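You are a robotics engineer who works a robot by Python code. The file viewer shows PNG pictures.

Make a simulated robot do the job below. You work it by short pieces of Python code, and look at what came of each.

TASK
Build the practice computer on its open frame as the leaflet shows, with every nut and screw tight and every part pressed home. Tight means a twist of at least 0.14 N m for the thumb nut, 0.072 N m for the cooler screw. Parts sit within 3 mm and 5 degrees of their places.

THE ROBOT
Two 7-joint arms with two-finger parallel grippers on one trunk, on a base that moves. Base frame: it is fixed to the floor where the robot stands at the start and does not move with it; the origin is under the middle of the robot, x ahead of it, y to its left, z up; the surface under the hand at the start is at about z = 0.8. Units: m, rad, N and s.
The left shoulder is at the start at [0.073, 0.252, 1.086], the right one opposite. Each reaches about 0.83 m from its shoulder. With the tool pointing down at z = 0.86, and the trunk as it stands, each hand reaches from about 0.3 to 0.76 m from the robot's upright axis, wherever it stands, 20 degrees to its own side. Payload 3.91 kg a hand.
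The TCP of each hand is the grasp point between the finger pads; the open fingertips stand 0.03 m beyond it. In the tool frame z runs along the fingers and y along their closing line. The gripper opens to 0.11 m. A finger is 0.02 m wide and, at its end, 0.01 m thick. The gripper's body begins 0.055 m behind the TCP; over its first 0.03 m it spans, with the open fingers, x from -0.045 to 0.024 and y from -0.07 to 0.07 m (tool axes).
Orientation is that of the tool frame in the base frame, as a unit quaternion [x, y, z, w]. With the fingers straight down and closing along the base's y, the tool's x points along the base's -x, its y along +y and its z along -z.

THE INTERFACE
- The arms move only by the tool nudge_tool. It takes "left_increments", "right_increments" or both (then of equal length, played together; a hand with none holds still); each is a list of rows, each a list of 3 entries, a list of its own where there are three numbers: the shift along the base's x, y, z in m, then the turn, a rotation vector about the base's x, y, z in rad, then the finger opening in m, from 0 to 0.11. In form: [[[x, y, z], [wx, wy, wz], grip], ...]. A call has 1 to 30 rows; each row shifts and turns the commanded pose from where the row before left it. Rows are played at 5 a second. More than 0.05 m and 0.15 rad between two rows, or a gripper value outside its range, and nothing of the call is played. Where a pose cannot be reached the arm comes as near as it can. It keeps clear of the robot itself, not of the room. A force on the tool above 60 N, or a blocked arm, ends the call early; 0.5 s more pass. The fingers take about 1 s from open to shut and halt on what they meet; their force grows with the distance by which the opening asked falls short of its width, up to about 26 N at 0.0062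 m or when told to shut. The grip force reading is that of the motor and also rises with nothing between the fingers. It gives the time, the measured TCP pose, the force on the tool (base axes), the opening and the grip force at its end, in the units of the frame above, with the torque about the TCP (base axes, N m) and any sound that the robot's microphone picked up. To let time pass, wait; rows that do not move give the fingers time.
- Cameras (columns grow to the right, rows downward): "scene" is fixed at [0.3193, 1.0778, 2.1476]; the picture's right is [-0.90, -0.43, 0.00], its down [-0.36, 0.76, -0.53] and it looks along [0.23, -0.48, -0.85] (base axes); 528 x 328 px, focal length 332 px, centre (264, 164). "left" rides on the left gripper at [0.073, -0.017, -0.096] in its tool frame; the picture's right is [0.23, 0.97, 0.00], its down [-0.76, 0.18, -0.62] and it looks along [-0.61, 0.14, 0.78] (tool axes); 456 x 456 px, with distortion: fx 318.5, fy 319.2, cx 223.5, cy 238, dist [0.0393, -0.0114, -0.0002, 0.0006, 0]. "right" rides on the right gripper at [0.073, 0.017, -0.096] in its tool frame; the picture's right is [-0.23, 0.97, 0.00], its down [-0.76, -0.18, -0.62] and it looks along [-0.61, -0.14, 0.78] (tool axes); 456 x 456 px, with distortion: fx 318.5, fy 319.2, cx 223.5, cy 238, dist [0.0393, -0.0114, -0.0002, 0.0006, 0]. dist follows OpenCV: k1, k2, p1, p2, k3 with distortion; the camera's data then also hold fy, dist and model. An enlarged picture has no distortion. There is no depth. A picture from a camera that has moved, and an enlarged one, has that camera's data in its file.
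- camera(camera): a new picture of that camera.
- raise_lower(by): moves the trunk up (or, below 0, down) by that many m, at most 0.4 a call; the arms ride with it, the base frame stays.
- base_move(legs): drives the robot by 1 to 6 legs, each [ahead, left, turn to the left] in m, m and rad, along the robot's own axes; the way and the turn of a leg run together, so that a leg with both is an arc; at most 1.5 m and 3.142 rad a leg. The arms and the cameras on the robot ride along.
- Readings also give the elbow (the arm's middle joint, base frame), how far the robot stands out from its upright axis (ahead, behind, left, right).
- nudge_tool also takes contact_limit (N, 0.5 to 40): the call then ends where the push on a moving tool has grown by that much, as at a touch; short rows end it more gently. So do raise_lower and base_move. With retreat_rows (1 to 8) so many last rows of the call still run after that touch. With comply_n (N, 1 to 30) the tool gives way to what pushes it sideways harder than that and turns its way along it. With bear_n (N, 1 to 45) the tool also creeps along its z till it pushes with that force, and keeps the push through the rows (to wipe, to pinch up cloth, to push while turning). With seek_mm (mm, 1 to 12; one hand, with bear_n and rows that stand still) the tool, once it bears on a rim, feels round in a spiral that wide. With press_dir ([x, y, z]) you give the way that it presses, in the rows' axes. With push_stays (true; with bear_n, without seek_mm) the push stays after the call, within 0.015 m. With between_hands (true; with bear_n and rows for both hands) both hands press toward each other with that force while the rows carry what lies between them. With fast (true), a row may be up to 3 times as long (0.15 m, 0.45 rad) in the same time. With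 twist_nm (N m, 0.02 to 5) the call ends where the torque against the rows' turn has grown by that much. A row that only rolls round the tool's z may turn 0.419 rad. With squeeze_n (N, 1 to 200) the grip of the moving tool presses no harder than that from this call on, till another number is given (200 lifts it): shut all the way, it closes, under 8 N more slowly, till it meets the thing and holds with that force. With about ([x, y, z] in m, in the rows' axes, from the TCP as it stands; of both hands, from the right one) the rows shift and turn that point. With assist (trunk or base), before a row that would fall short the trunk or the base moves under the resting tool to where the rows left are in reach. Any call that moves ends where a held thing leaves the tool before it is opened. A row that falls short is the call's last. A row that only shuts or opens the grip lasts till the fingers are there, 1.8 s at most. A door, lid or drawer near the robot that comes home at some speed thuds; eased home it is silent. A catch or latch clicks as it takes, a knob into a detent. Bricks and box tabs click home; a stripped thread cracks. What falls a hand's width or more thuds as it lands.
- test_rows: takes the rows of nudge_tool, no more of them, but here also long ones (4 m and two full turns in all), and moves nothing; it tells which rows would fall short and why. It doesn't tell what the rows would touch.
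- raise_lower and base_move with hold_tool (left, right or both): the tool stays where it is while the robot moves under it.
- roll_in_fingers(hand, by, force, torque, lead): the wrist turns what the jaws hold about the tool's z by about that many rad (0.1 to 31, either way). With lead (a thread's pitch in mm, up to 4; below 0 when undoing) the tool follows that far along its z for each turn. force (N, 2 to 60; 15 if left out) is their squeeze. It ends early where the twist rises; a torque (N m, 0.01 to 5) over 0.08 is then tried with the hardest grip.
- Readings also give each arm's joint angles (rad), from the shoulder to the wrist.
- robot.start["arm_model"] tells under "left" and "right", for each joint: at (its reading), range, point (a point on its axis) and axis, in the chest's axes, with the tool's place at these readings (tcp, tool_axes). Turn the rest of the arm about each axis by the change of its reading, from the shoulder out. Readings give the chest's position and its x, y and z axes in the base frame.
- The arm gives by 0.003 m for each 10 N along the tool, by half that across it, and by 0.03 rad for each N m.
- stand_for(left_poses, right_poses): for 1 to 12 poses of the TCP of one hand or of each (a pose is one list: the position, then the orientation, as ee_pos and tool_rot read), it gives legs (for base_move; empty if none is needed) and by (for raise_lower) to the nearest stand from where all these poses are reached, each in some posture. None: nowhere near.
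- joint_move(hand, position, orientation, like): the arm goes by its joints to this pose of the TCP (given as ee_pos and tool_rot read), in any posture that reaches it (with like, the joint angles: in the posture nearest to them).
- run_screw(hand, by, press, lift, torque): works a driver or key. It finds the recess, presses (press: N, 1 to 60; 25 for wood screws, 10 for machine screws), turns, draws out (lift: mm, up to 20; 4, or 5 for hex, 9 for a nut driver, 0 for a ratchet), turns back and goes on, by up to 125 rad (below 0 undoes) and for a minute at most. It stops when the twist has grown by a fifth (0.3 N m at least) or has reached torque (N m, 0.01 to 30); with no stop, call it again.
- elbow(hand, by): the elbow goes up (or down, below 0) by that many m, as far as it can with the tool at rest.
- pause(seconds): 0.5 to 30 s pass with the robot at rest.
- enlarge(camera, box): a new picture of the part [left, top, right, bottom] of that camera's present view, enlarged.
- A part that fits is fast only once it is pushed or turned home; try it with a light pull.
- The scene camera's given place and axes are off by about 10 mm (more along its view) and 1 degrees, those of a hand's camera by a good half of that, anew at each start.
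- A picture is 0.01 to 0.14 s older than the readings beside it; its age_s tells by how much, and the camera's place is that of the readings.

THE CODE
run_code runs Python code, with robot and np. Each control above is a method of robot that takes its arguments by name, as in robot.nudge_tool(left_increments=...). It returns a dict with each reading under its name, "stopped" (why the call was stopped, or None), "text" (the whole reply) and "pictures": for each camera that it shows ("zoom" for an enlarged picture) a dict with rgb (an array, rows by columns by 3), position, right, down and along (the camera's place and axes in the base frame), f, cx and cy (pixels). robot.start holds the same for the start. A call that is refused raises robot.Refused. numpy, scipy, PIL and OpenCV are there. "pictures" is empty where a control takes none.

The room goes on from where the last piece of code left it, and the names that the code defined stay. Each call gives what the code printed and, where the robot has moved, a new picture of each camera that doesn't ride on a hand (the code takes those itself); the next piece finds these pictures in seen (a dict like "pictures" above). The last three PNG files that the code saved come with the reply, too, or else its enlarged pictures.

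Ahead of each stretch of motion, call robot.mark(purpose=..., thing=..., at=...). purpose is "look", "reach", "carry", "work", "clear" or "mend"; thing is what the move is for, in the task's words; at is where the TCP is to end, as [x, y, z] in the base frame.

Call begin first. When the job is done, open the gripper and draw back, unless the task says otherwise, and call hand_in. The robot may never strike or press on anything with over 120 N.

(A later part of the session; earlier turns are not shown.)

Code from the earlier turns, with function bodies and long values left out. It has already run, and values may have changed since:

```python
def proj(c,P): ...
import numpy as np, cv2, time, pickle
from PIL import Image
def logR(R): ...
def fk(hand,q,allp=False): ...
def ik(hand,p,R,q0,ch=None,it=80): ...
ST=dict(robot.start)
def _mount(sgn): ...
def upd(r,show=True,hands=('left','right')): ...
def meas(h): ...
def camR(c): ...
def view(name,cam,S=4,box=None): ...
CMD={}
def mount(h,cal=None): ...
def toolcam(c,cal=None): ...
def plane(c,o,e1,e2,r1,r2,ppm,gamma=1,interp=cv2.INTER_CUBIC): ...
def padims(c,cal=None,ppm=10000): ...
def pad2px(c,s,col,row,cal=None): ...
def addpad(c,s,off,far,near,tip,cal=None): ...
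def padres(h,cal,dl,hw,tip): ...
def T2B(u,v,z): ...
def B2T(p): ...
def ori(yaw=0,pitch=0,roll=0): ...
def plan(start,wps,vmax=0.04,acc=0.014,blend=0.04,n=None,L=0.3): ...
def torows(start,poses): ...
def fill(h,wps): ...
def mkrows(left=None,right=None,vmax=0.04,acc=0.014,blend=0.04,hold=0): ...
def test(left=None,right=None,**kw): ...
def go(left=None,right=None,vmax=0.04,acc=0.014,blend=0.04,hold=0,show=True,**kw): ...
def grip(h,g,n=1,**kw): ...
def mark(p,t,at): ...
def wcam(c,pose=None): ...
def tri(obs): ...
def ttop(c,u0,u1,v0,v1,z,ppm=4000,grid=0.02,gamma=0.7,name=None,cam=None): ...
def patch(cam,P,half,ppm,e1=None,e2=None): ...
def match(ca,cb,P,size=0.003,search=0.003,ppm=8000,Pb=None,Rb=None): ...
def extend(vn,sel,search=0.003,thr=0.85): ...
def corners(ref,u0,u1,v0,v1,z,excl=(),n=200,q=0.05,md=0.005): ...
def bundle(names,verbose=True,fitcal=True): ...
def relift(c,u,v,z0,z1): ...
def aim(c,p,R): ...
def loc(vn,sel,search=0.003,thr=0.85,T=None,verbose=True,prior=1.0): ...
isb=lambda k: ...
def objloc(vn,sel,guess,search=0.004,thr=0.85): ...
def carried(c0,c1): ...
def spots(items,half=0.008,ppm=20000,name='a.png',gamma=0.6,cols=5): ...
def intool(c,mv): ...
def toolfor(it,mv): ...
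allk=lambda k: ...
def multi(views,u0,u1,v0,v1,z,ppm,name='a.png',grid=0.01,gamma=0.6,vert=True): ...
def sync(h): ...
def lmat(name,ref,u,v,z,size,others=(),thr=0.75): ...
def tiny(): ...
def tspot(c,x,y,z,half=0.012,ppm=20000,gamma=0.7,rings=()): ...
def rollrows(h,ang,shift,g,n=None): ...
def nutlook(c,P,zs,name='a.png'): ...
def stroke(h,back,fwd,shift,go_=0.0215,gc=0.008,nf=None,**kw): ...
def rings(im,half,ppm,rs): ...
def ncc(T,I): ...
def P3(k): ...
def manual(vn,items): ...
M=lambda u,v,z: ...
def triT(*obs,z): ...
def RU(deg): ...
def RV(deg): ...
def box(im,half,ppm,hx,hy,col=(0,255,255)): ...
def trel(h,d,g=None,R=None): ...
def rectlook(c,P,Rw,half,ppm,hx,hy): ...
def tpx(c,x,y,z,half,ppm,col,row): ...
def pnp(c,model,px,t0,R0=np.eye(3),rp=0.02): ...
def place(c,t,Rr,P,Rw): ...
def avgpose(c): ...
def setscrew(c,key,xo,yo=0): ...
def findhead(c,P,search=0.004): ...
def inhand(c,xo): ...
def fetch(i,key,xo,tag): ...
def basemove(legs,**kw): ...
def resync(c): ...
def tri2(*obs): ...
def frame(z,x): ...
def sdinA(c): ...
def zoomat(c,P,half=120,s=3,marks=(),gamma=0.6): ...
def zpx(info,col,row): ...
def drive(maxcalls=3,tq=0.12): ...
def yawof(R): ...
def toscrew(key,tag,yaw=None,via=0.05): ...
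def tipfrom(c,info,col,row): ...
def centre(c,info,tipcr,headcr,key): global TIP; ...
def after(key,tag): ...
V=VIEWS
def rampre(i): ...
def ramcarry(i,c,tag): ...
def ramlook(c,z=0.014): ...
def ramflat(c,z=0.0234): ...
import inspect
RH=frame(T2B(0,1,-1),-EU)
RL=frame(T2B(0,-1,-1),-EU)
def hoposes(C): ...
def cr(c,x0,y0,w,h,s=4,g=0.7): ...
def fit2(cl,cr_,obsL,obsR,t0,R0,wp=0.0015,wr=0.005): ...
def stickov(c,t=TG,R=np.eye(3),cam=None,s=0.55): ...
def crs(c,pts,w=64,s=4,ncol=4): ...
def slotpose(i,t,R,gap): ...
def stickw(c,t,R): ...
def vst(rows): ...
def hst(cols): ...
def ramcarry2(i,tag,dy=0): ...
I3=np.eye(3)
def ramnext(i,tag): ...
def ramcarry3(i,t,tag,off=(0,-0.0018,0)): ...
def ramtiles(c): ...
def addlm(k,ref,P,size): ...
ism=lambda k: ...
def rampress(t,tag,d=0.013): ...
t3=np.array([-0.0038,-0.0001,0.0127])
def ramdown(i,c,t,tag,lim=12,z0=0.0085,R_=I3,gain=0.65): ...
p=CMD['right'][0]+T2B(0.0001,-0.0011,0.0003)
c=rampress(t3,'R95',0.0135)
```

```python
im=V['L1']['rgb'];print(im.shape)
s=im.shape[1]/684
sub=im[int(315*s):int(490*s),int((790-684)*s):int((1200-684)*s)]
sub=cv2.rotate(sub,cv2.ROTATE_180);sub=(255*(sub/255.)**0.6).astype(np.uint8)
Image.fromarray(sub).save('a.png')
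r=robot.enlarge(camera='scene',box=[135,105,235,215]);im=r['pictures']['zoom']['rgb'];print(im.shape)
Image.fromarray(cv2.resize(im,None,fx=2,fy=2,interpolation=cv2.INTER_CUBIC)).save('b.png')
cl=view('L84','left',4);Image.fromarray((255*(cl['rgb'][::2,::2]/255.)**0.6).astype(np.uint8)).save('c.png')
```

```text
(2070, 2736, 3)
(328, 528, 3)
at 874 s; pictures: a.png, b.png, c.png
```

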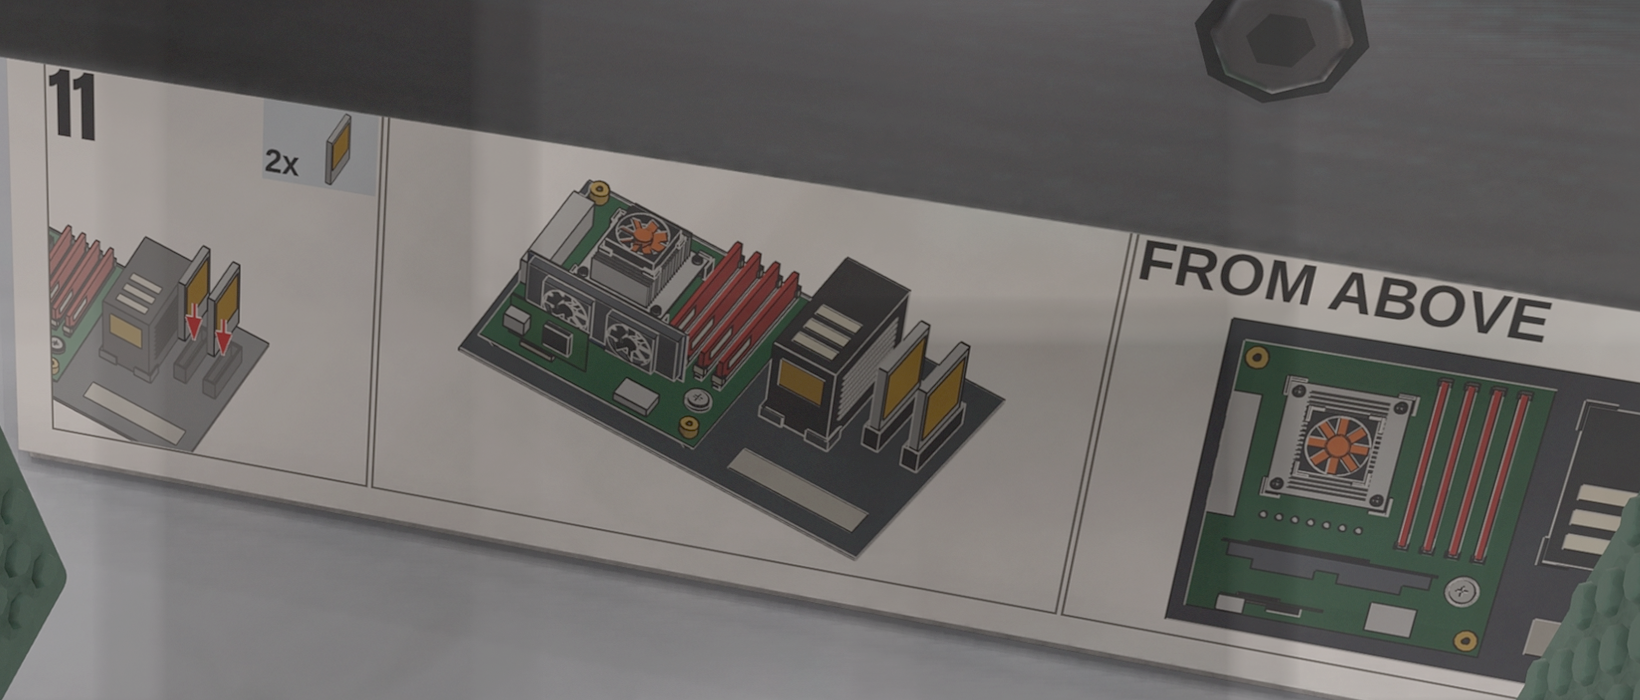

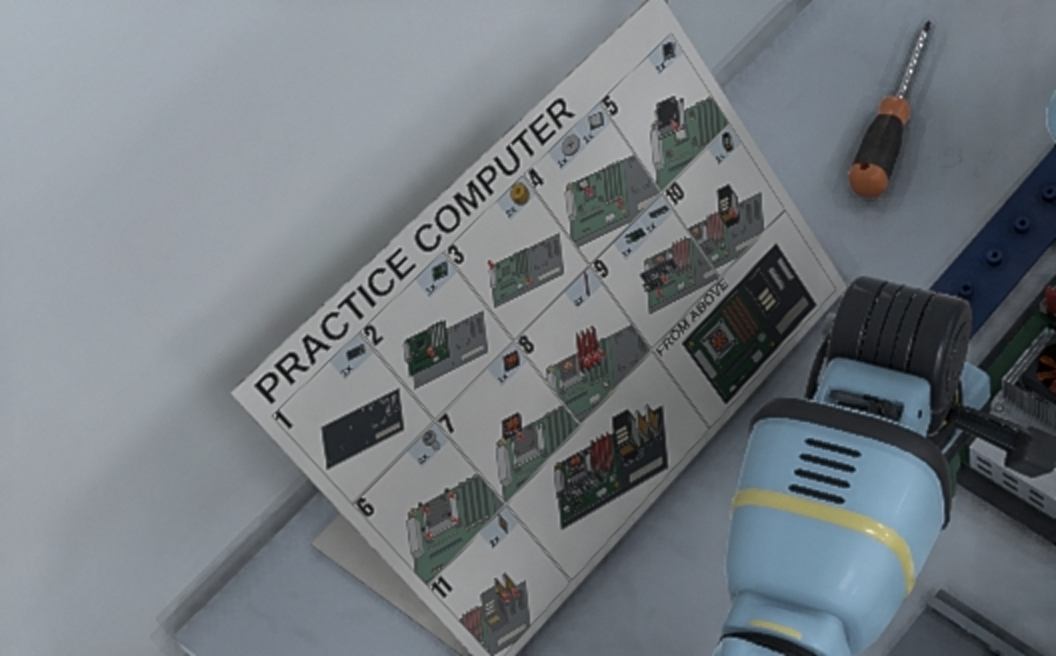

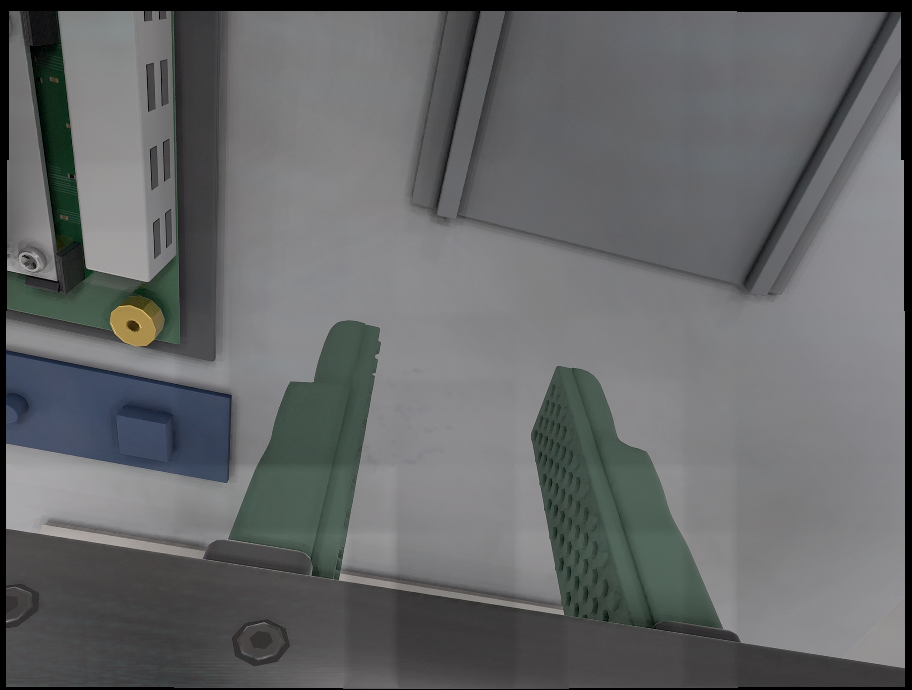

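```python
c0=V['R0'];print(B2T(wcam(c0)['position'])*1e3)
Image.fromarray(ttop(c0,0.33,0.65,-0.14,0.11,0.812,4000,0.01)).save('a.png')
Image.fromarray(hst([ttop(V[k],0.545,0.625,-0.03,0.075,0.812,5000,0.01) for k in('R0','R61')])).save('b.png')
for k in('R61','R62','R1','R51','R36','R32','R33','L6','L7','L10'): print(k,B2T(wcam(V[k])['position'])*1e3,V[k].get('pose') is not None)
```

```text
[ 358.2411  -11.6956 1230.5886]
R61 [ 584.9642  225.4007 1023.4496] True
R62 [643.9764 187.3878 995.1005] True
R1 [ 467.9706  317.873  1230.9191] True
R51 [ 609.8279  199.0262 1052.3775] True
R36 [544.2582 481.439  979.5027] True
R32 [637.1345 432.8626 963.2088] True
R33 [636.1943 432.4409 956.9791] True
L6 [453.8322 430.3411 978.1089] False
L7 [ 428.726   501.0851 1088.1935] True
L10 [492.1913 430.6867 975.5951] True
at 874 s; pictures: a.png, b.png
```

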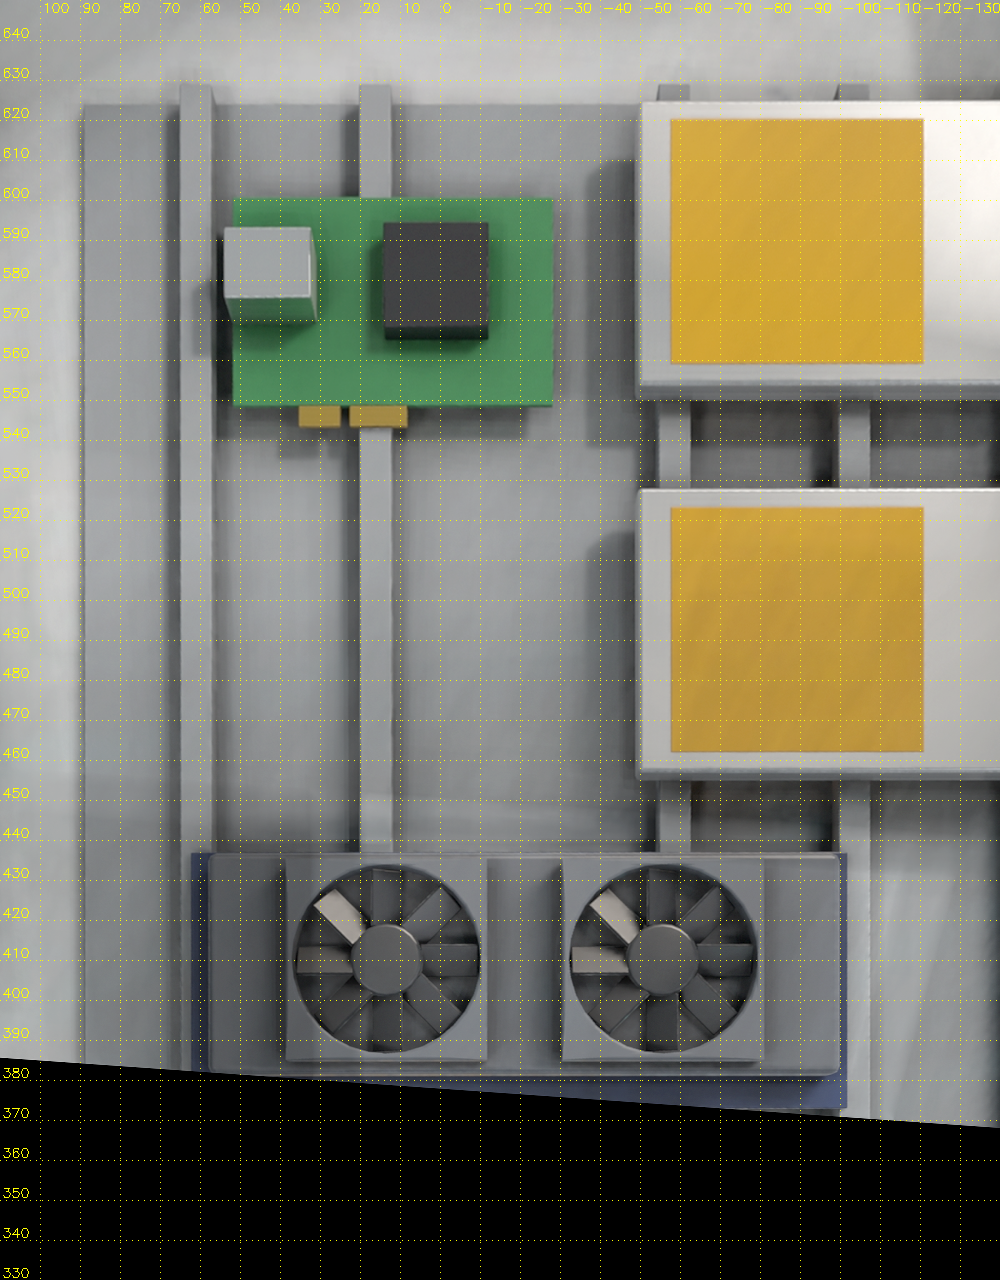

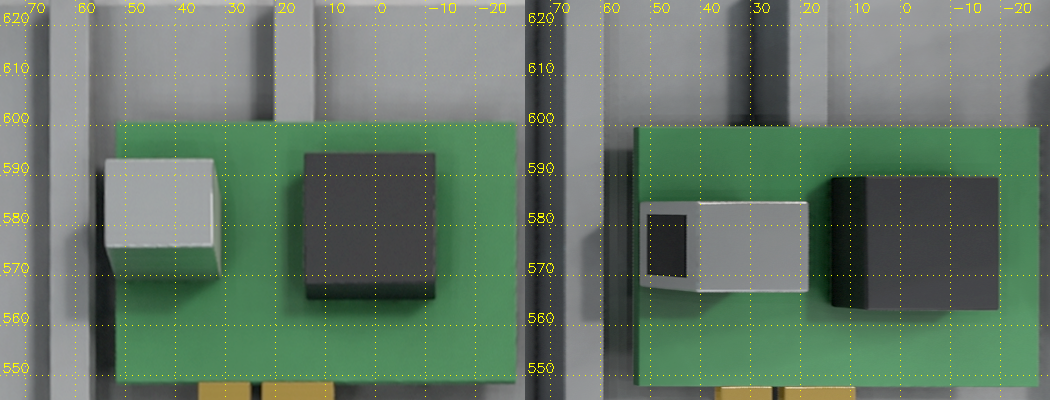

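```python
for nm,kw in [('pick',dict(right=[(M(557,330,930),ori(0),None),(M(405,-33,900),ori(-90),None),(M(405,-33,835),ori(-90),None)])),
              ('gpu',dict(left=[(M(560,400,960),ori(0),None),(M(467,454,960),ori(-90),None),(M(467,454,900),ori(-90),None)])),
              ('small',dict(left=[(M(560,400,960),ori(0),None),(M(429,483,960),ori(-90),None),(M(429,483,890),ori(-90),None)]))]:
    print(nm);test(**kw)
Image.fromarray(vst([ttop(V[k],0.415,0.49,0.395,0.515,0.836,9000,0.005) for k in('R51',)]+[ttop(V[k],0.415,0.49,0.395,0.515,0.836,9000,0.005) for k in('L7',)])).save('a.png')
def cover(P):
    out=[]
    for k,v in V.items():
        if v.get('cam') not in('left','right') or v.get('pose') is None: continue
        w=wcam(v);q=proj(w,P);d=(P-w['position'])@w['along']
        if d>0 and 30<q[0]<v['rgb'].shape[1]-30 and 40<q[1]<v['rgb'].shape[0]*0.8: out.append((k,round(d*1e3),(B2T(w['position'])*1e3).round().tolist()))
    return out
print(cover(M(474,480,836)));print(cover(M(429,483,836)));print('pre-move',cover(M(474-49.45,480+284.45,823.5)),cover(M(429-49.45,483+284.45,823.5)))
```

```text
pick
18 rows: right hand would fall short: row 7, 8, 9, 10, 11, 12, 13, 14, 15, 16 (row 7: joint 4 at its end (1 is at the shoulder); short by 0.012 m and 0.035 rad; the last pose is in reach with the trunk moved by 0.1 m; with assist the robot looks for a place from which the rows are in reach)
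gpu
22 rows: left hand would fall short: row 7, 8 (row 7: the arm would meet the other arm; short by 0.01 m and 0.0 rad; another posture of the arm reaches the last pose; with assist the robot looks for a place from which the rows are in reach)
small
22 rows: left hand would fall short: row 7, 8, 17, 18, 19, 20, 21 (row 7: the arm would meet the other arm; short by 0.011 m and 0.0 rad; the last pose is in reach with the trunk moved by 0.1 m; with assist the robot looks for a place from which the rows are in reach)
[('L0', 353, [366.0, 312.0, 1156.0]), ('L7', 223, [429.0, 501.0, 1088.0]), ('R36', 122, [544.0, 481.0, 980.0]), ('R36b', 119, [544.0, 480.0, 976.0]), ('R36c', 113, [545.0, 479.0, 967.0]), ('R39b', 176, [545.0, 564.0, 984.0]), ('R39bb', 171, [546.0, 566.0, 975.0]), ('R39bc', 163, [544.0, 564.0, 967.0]), ('R40b', 186, [620.0, 564.0, 982.0]), ('R40bb', 182, [620.0, 565.0, 977.0]), ('R48', 310, [660.0, 329.0, 1080.0]), ('R51', 306, [610.0, 199.0, 1052.0]), ('L18', 295, [527.0, 564.0, 1142.0]), ('L19', 241, [452.0, 488.0, 1124.0]), ('L20', 249, [456.0, 413.0, 1141.0]), ('L21', 311, [600.0, 405.0, 1124.0]), ('L22', 363, [675.0, 483.0, 1142.0]), ('R54', 404, [660.0, 261.0, 1153.0]), ('R56', 346, [662.0, 328.0, 1120.0])]
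[('L0', 328, [366.0, 312.0, 1156.0]), ('R39b', 181, [545.0, 564.0, 984.0]), ('R39bb', 176, [546.0, 566.0, 975.0]), ('R39bc', 168, [544.0, 564.0, 967.0]), ('R48', 318, [660.0, 329.0, 1080.0]), ('R51', 313, [610.0, 199.0, 1052.0]), ('L18', 295, [527.0, 564.0, 1142.0]), ('L21', 338, [600.0, 405.0, 1124.0]), ('L22', 391, [675.0, 483.0, 1142.0]), ('R54', 411, [660.0, 261.0, 1153.0]), ('R56', 353, [662.0, 328.0, 1120.0])]
pre-move [('L2', 293, [347.0, 666.0, 1120.0]), ('L3', 160, [402.0, 715.0, 1000.0]), ('L4', 117, [405.0, 715.0, 949.0]), ('L5', 152, [405.0, 716.0, 993.0]), ('R48', 457, [660.0, 329.0, 1080.0]), ('L22', 427, [675.0, 483.0, 1142.0]), ('R54', 550, [660.0, 261.0, 1153.0]), ('R56', 492, [662.0, 328.0, 1120.0])] [('L2', 267, [347.0, 666.0, 1120.0]), ('R48', 464, [660.0, 329.0, 1080.0]), ('R54', 558, [660.0, 261.0, 1153.0]), ('R56', 500, [662.0, 328.0, 1120.0])]
at 874 s; pictures: scene, a.png
```

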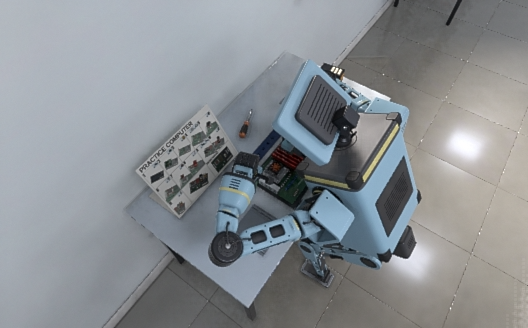

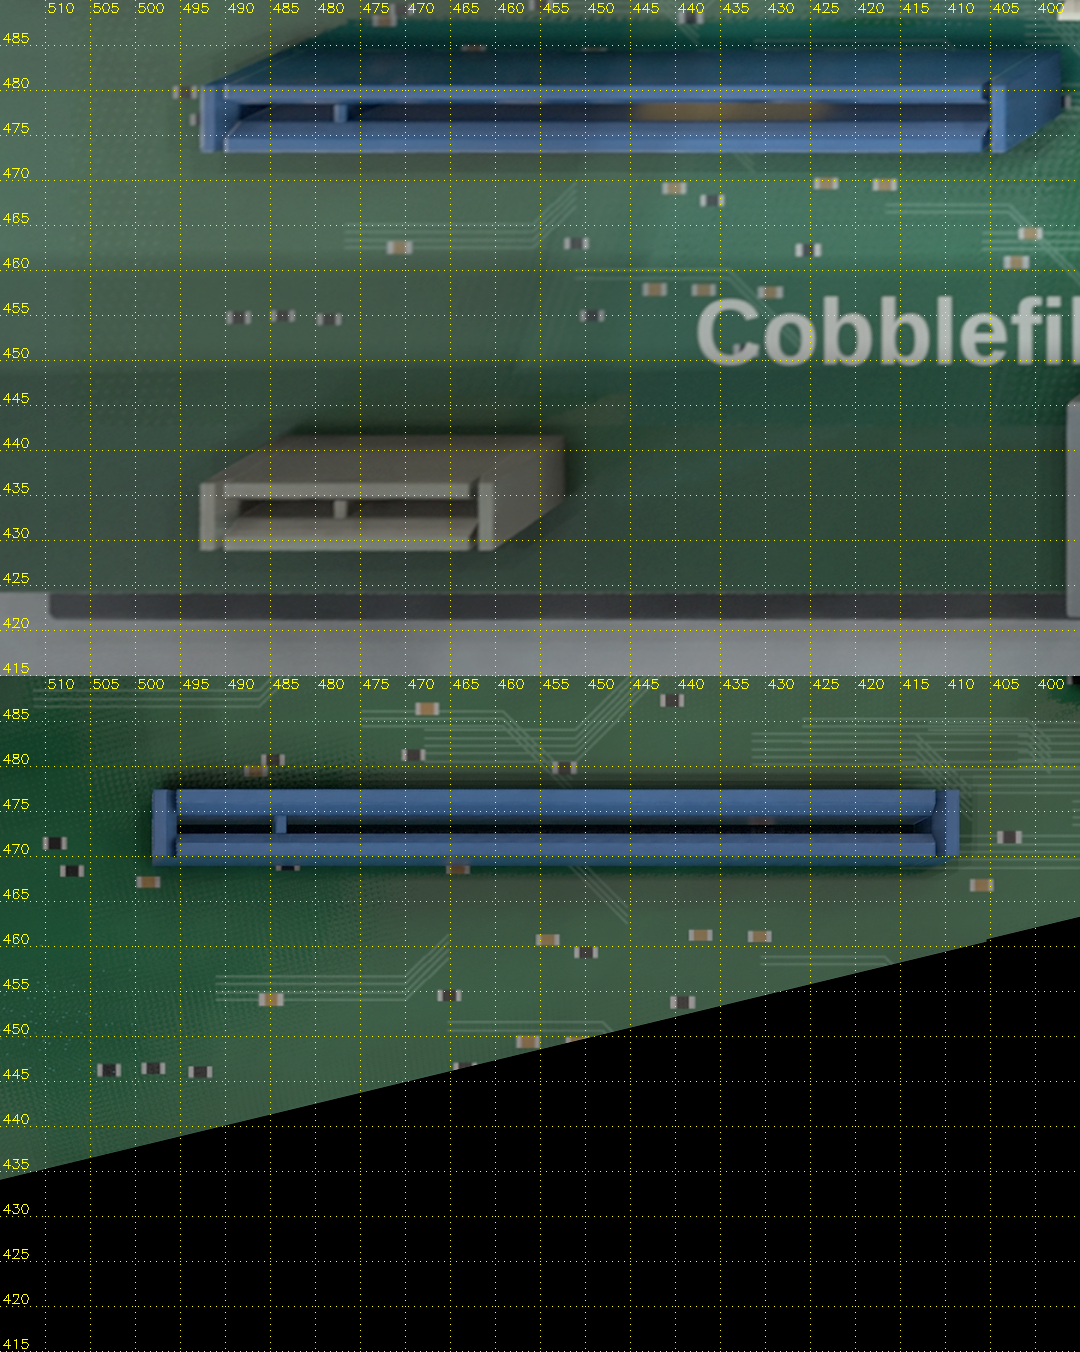

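```python
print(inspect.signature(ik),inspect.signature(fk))
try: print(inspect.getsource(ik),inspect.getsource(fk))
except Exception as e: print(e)
Image.fromarray(vst([ttop(V[k],0.465,0.483,0.40,0.505,0.832,12000,0.005) for k in('R51','L7','R39bc','L18')]+[hst([ttop(V[k],0.420,0.438,0.46,0.505,0.832,12000,0.005) for k in('R51','R39bc')])])).save('a.png')
print(ST['robot x, y, heading'],B2T([*ST['robot x, y, heading'][:2],0]))
```

```text
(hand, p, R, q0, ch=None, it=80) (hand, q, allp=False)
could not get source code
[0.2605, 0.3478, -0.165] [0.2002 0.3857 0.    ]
at 874 s; pictures: a.png
```

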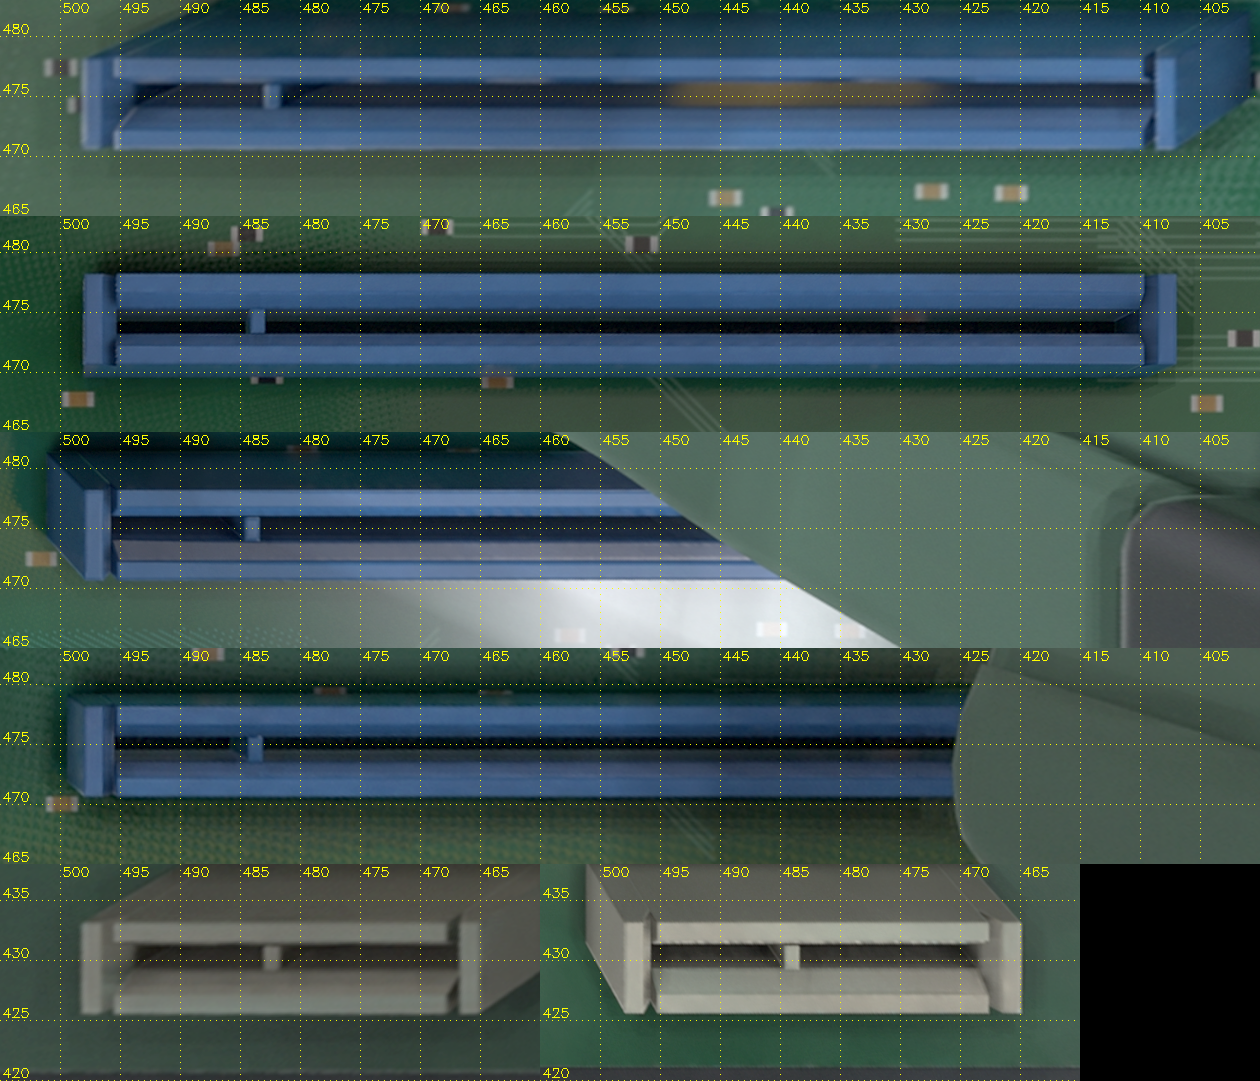

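```python
PCI=M(474.4,452.5,832);PCS=M(429.4,481.5,832)
qR=np.array(ST['right_joint angles']);qL=np.array(ST['left_joint angles'])
print(ik('right',M(405,-33,835)+T2B(.09,.166,0),ori(-90),qR))
rngs={h:np.array(robot.start['arm_model'][h]['range']) for h in('left','right')}
s2=np.sqrt(.5)
def Rt_(z,x): return frame(T2B(*z),T2B(*x))
poses=[('gp','right',(405,-33,835),ori(-90)),('sp','right',(574,-8,835),ori(-90)),
('hoR','right',(560,290,930),RH),('hoL','left',(530,345,950),RL),
('gi','left',(467,452,905),ori(-90)),('si','left',(429,482,895),ori(-90)),
('psu','right',(660,-225,900),ori(0)),('psup','right',(563,251,910),ori(0)),
('d1','right',(490,-45,835),Rt_((0,-1,-1),(0,1,-1))),('d2','right',(588,-45,835),Rt_((0,-1,-1),(0,1,-1))),('dp','right',(564,165,915),Rt_((0,1,-1),(0,1,1)))]
for bu,bv in[(110,220),(130,220),(80,240),(110,280)]:
    sh=T2B(0.2002-bu/1e3,0.3857-bv/1e3,0);print('base',bu,bv)
    for nm,h,p,R in poses:
        o=ik(h,M(*p)+sh,R,qR if h=='right' else qL);q=o[0]
        print('  ',nm,q.round(2),'margin',np.minimum(q-rngs[h][:,0],rngs[h][:,1]-q).min().round(2),np.round(o[1],4))
tiny()
```

```text
(array([ 1.7038,  1.156 , -1.3854,  2.4933, -1.7771,  1.5955, -0.2522]), np.float64(0.0247172394606209))
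base 110 220
   gp [ 1.7   1.16 -1.39  2.49 -1.78  1.59 -0.25] margin 0.02 0.0245
   sp [ 1.86  0.88 -1.44  1.99 -1.74  1.58 -0.47] margin 0.43 0.0001
   hoR [ 1.76  0.39 -1.22  1.89 -1.69  1.09 -1.75] margin 0.62 0.0
   hoL [ 2.18  1.04 -1.64  2.18  2.   -0.85  0.98] margin 0.33 0.0001
   gi [ 2.32  1.04 -1.75  2.4   1.64 -1.49 -0.21] margin 0.11 0.0
   si [ 2.48  1.16 -1.97  2.49  1.64 -1.43 -0.27] margin 0.02 0.0111
   psu [ 2.03  1.07 -1.42  1.45 -1.62  1.64 -2.77] margin 0.23 0.0001
   psup [ 2.06  0.15 -1.45  1.66 -1.62  1.68 -1.64] margin 0.32 0.0
   d1 [ 2.18  0.59 -2.04  2.17 -1.74  1.97  0.03] margin 0.03 0.0001
   d2 [ 2.13  0.54 -1.94  1.82 -1.86  1.97 -0.29] margin 0.03 0.0
   dp [ 1.7   0.75 -1.18  2.02 -1.49  1.06 -0.43] margin 0.49 0.0
base 130 220
   gp [ 1.63  1.15 -1.32  2.49 -1.77  1.62 -0.26] margin 0.02 0.041
   sp [ 1.85  0.91 -1.44  2.07 -1.74  1.58 -0.43] margin 0.43 0.0
   hoR [ 1.76  0.4  -1.23  1.96 -1.72  1.09 -1.68] margin 0.55 0.0002
   hoL [ 2.19  1.08 -1.65  2.25  1.97 -0.83  1.03] margin 0.26 0.0001
   gi [ 2.32  1.06 -1.75  2.47  1.64 -1.5  -0.17] margin 0.04 0.0
   si [ 2.75  1.1  -2.26  2.49  1.7  -1.3  -0.29] margin 0.02 0.028
   psu [ 2.02  1.13 -1.42  1.55 -1.61  1.64 -2.73] margin 0.27 0.0001
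   psup [ 2.05  0.16 -1.45  1.73 -1.61  1.69 -1.57] margin 0.32 0.0
   d1 [ 2.17  0.6  -2.03  2.24 -1.73  1.99  0.1 ] margin 0.02 0.0
   d2 [ 2.15  0.56 -1.97  1.9  -1.83  1.97 -0.22] margin 0.03 0.0
   dp [ 1.69  0.78 -1.18  2.1  -1.52  1.05 -0.38] margin 0.41 0.0
base 80 240
   gp [ 1.8   1.23 -1.46  2.49 -1.79  1.54 -0.32] margin 0.02 0.0
   sp [ 1.87  0.88 -1.43  1.87 -1.73  1.57 -0.59] margin 0.44 0.0001
   hoR [ 1.77  0.42 -1.2   1.81 -1.61  1.1  -1.88] margin 0.71 0.0
   hoL [ 2.16  0.94 -1.62  2.07  2.   -0.86  0.97] margin 0.45 0.0001
   gi [ 2.3   0.94 -1.74  2.29  1.65 -1.49 -0.23] margin 0.22 0.0
   si [ 2.3   1.08 -1.77  2.43  1.61 -1.48 -0.23] margin 0.08 0.0
   psu [ 2.04  0.99 -1.43  1.25 -1.64  1.64 -2.89] margin 0.11 0.0
   psup [ 2.06  0.19 -1.45  1.6  -1.62  1.68 -1.74] margin 0.33 0.0
   d1 [ 2.17  0.65 -2.01  2.09 -1.82  1.98 -0.11] margin 0.02 0.0
   d2 [ 2.09  0.57 -1.88  1.72 -1.95  1.98 -0.43] margin 0.02 0.0001
   dp [ 1.72  0.76 -1.17  1.91 -1.41  1.09 -0.56] margin 0.6 0.0001
base 110 280
   gp [ 1.74  1.41 -1.43  2.49 -1.76  1.49 -0.49] margin 0.02 0.0175
   sp [ 1.86  1.03 -1.43  1.98 -1.72  1.55 -0.62] margin 0.46 0.0001
   hoR [ 1.75  0.57 -1.19  1.98 -1.59  1.08 -1.84] margin 0.53 0.0
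   hoL [ 2.18  0.87 -1.64  2.17  1.87 -0.78  1.18] margin 0.35 0.0
   gi [ 2.3   0.82 -1.73  2.37  1.65 -1.47 -0.04] margin 0.15 0.0001
   si [ 2.39  0.93 -1.86  2.49  1.64 -1.4  -0.03] margin 0.02 0.0067
   psu [ 2.03  1.11 -1.42  1.31 -1.63  1.64 -2.95] margin 0.06 0.0001
   psup [ 2.05  0.33 -1.45  1.81 -1.6   1.69 -1.67] margin 0.32 0.0
   d1 [ 2.19  0.8  -2.05  2.23 -1.88  1.98 -0.11] margin 0.02 0.0
   d2 [ 2.1   0.71 -1.9   1.87 -1.99  1.98 -0.41] margin 0.03 0.0001
   dp [ 1.68  0.92 -1.15  2.04 -1.36  1.07 -0.59] margin 0.47 0.0001
at 874 s; pictures: t.png
```

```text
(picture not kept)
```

```python
p=CMD['right'][0].copy();p[2]=ST['right_ee_pos'][2]
mark('clear','memory stick',p+[0,0,0.07])
go(right=[(p,None,0.009)],vmax=0.003,hold=1,show=False)
go(right=[(p+[0,0,0.03],None,0.009),(p+T2B(0.0,-0.02,0.08),ori(-20),0.04)],vmax=0.03,acc=0.009,blend=0.012,show=False)
c=view('R96','right',4);loc('R96',ism,thr=0.7)
Image.fromarray(c['rgb'][::2,::2]).save('b.png')
mark('reach','graphics card',M(405,-33,840))
basemove([[-0.150,-0.176,0]])
```

```text
no landmarks
t 879.4 stopped: None
   stops so far : 1, the hardest at 61 N
   left [0.4783, 0.3934, 0.9798] F [0.6, 0.5, 0.2] M [-0.02, 0.02, -0.02] w 0.0389 gf 0.1
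   right [0.4265, 0.0665, 0.9513] F [0.2, -0.1, -0.4] M [-0.01, 0.05, 0.01] w 0.0398 gf 0.1
left meas-cmd [ 3.4176 -0.586  -0.2   ]
right meas-cmd [ 7.7501 -0.8947  0.    ]
base uv [0.0449 0.2118 0.    ] -9.339212060632418
at 879 s; pictures: scene, b.png
```

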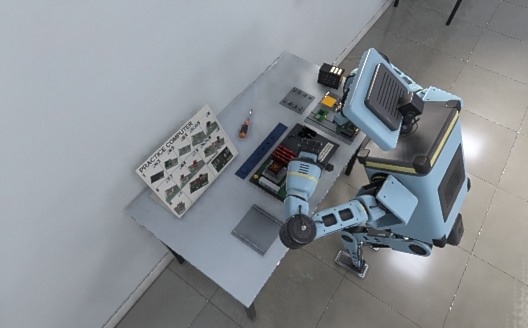

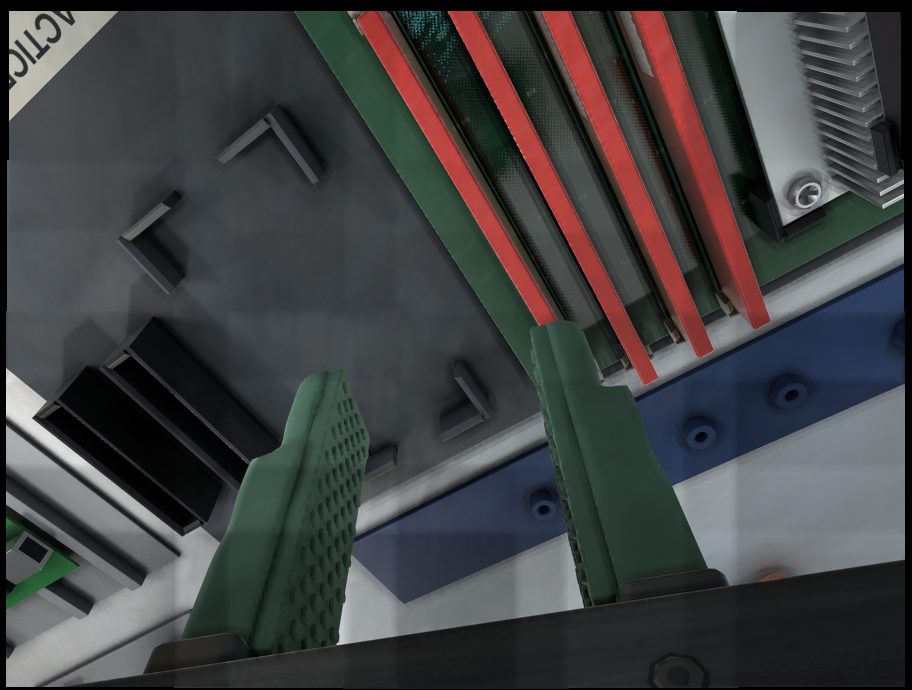

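```python
cl=view('L85','left',6);loc('L85',ism,thr=0.75);c=view('R97','right',6);loc('R97',lambda k:k[0]=='p' and k[1:].isdigit(),thr=0.75)
for v in(cl,c):
    print(B2T(v['tool'][0]-v['cmd'][0])*1e3,B2T(v['meas'][0]-v['cmd'][0])*1e3,B2T(logR(avgpose(v)[1]@v['cmd'][1].T))*1e3)
    resync(v)
Image.fromarray(cl['rgb'][::2,::2]).save('a.png');Image.fromarray(c['rgb'][::2,::2]).save('b.png')
```

```text
L85 n 55 med 0.16 out 0 vs reading [ 0.  -0.3 -0.2  0.3  1.   0.3] | uvz [406.73 466.64 978.14] true-cmd [ 2.53 -0.19 -1.86] [-6.3  4.3  4.5]
R97 n 21 med 0.14 out 0 vs reading [-1.3  0.7 -0.   0.2  0.3  0.2] | uvz [408.91 135.45 951.15] true-cmd [ 6.75 -0.71 -0.15] [ 2.3 -4.7  6.9]
[ 1.4787  0.782  -1.8183] [ 3.4176 -0.586  -0.2   ] [-6.3557  3.3246  4.2117]
[ 8.6043 -1.4893  2.1615] [ 7.7501 -0.8947  0.    ] [ 2.1419 -5.0085  6.7047]
at 879 s; pictures: a.png, b.png
```

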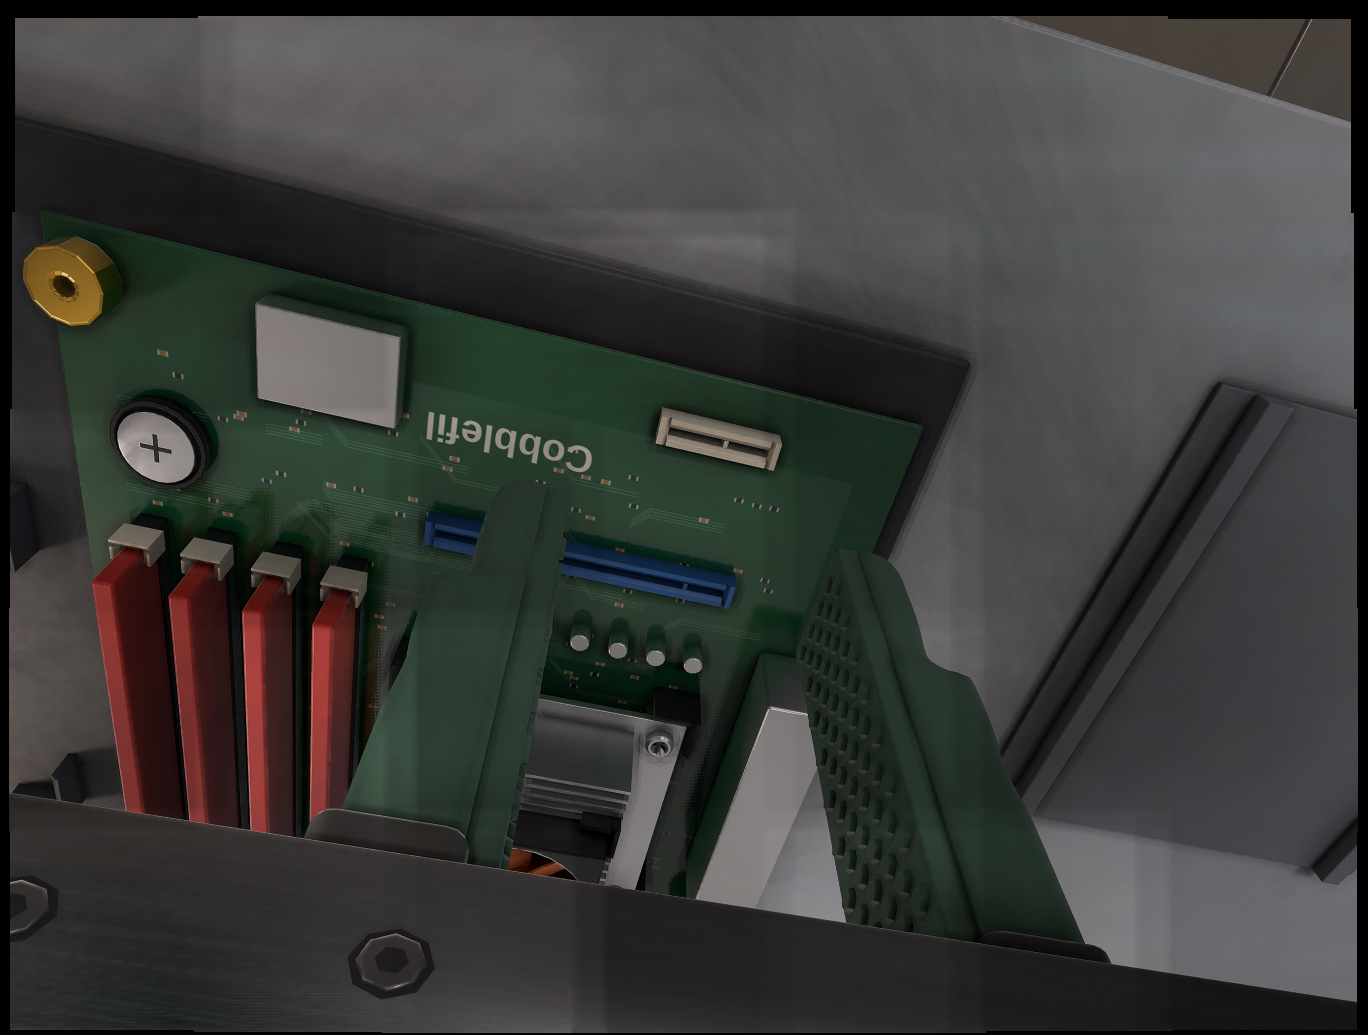

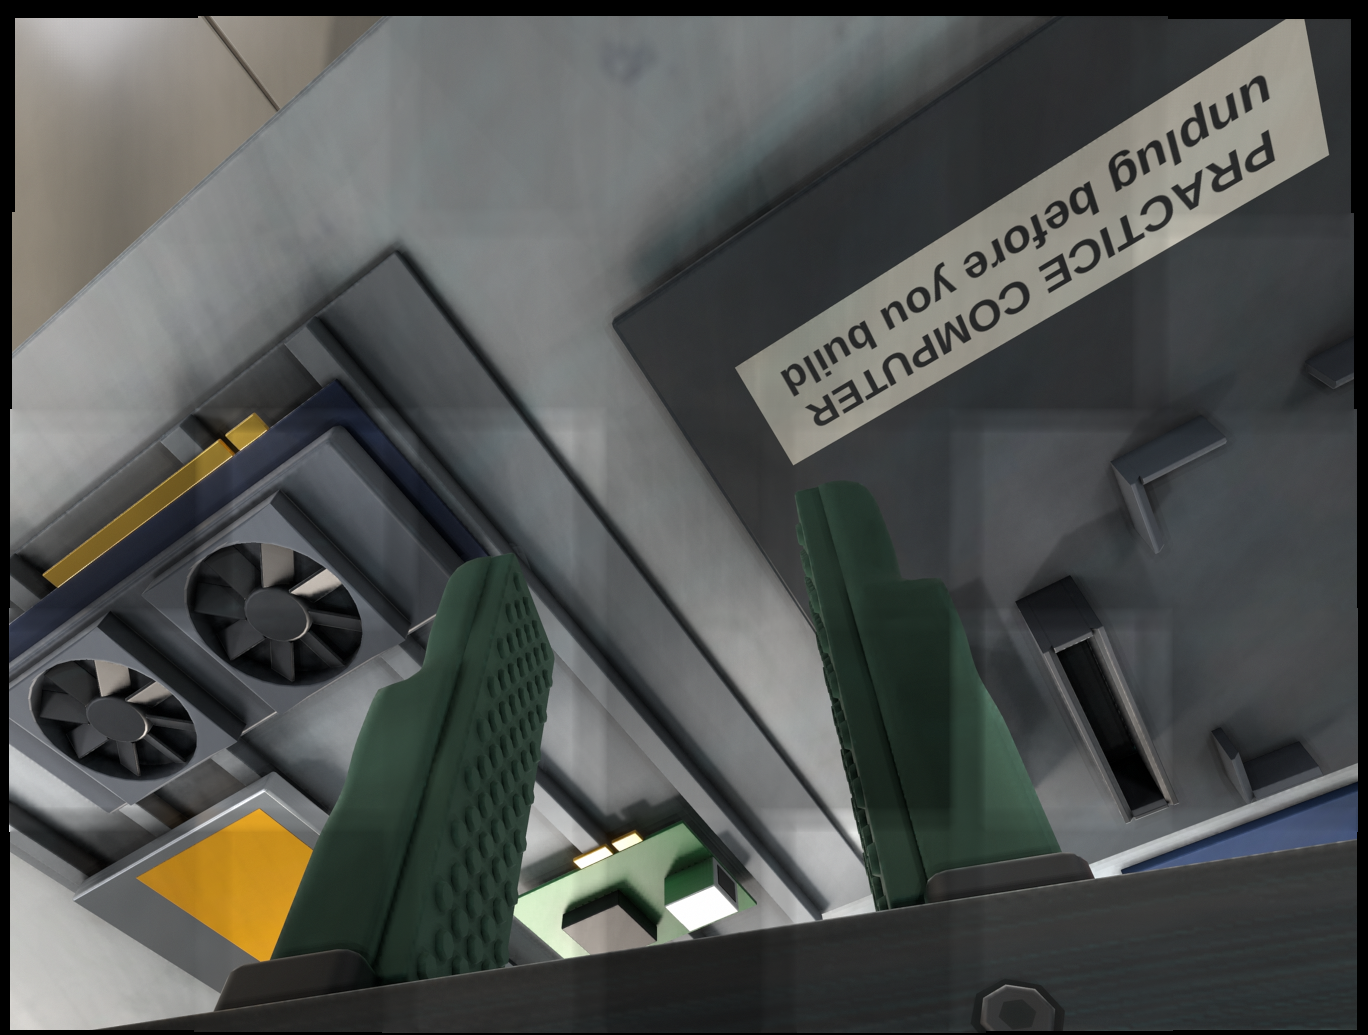

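```python
mark('reach','graphics card',M(405,-30,838))
go(right=[(M(408,-10,920),ori(-80),0.08),(M(408,-28,885),ori(-90),0.085)],vmax=0.035,acc=0.01,blend=0.03)
c=view('R98','right',6)
Image.fromarray(c['rgb'][::2,::2]).save('b.png')
Image.fromarray(vst([ttop(V[k],0.355,0.445,-0.11,0.075,0.812,6000,0.01) for k in('R97','R98')])).save('a.png')
```

```text
t 882.9 stopped: None
   right joints allow a turn about the tool's z of : [3.142, -2.618]
   stops so far : 1, the hardest at 61 N
   right [0.3942, -0.0936, 0.8842] F [-0.4, -0.2, -0.2] M [0.01, 0.0, 0.0] w 0.0847 gf 0.0
   err right uvz mm [-3.8  0.  -0.8] mrad [-4. -5. 11.] at uvz [ 0.4042 -0.028   0.8842]
at 883 s; pictures: scene, b.png, a.png
```

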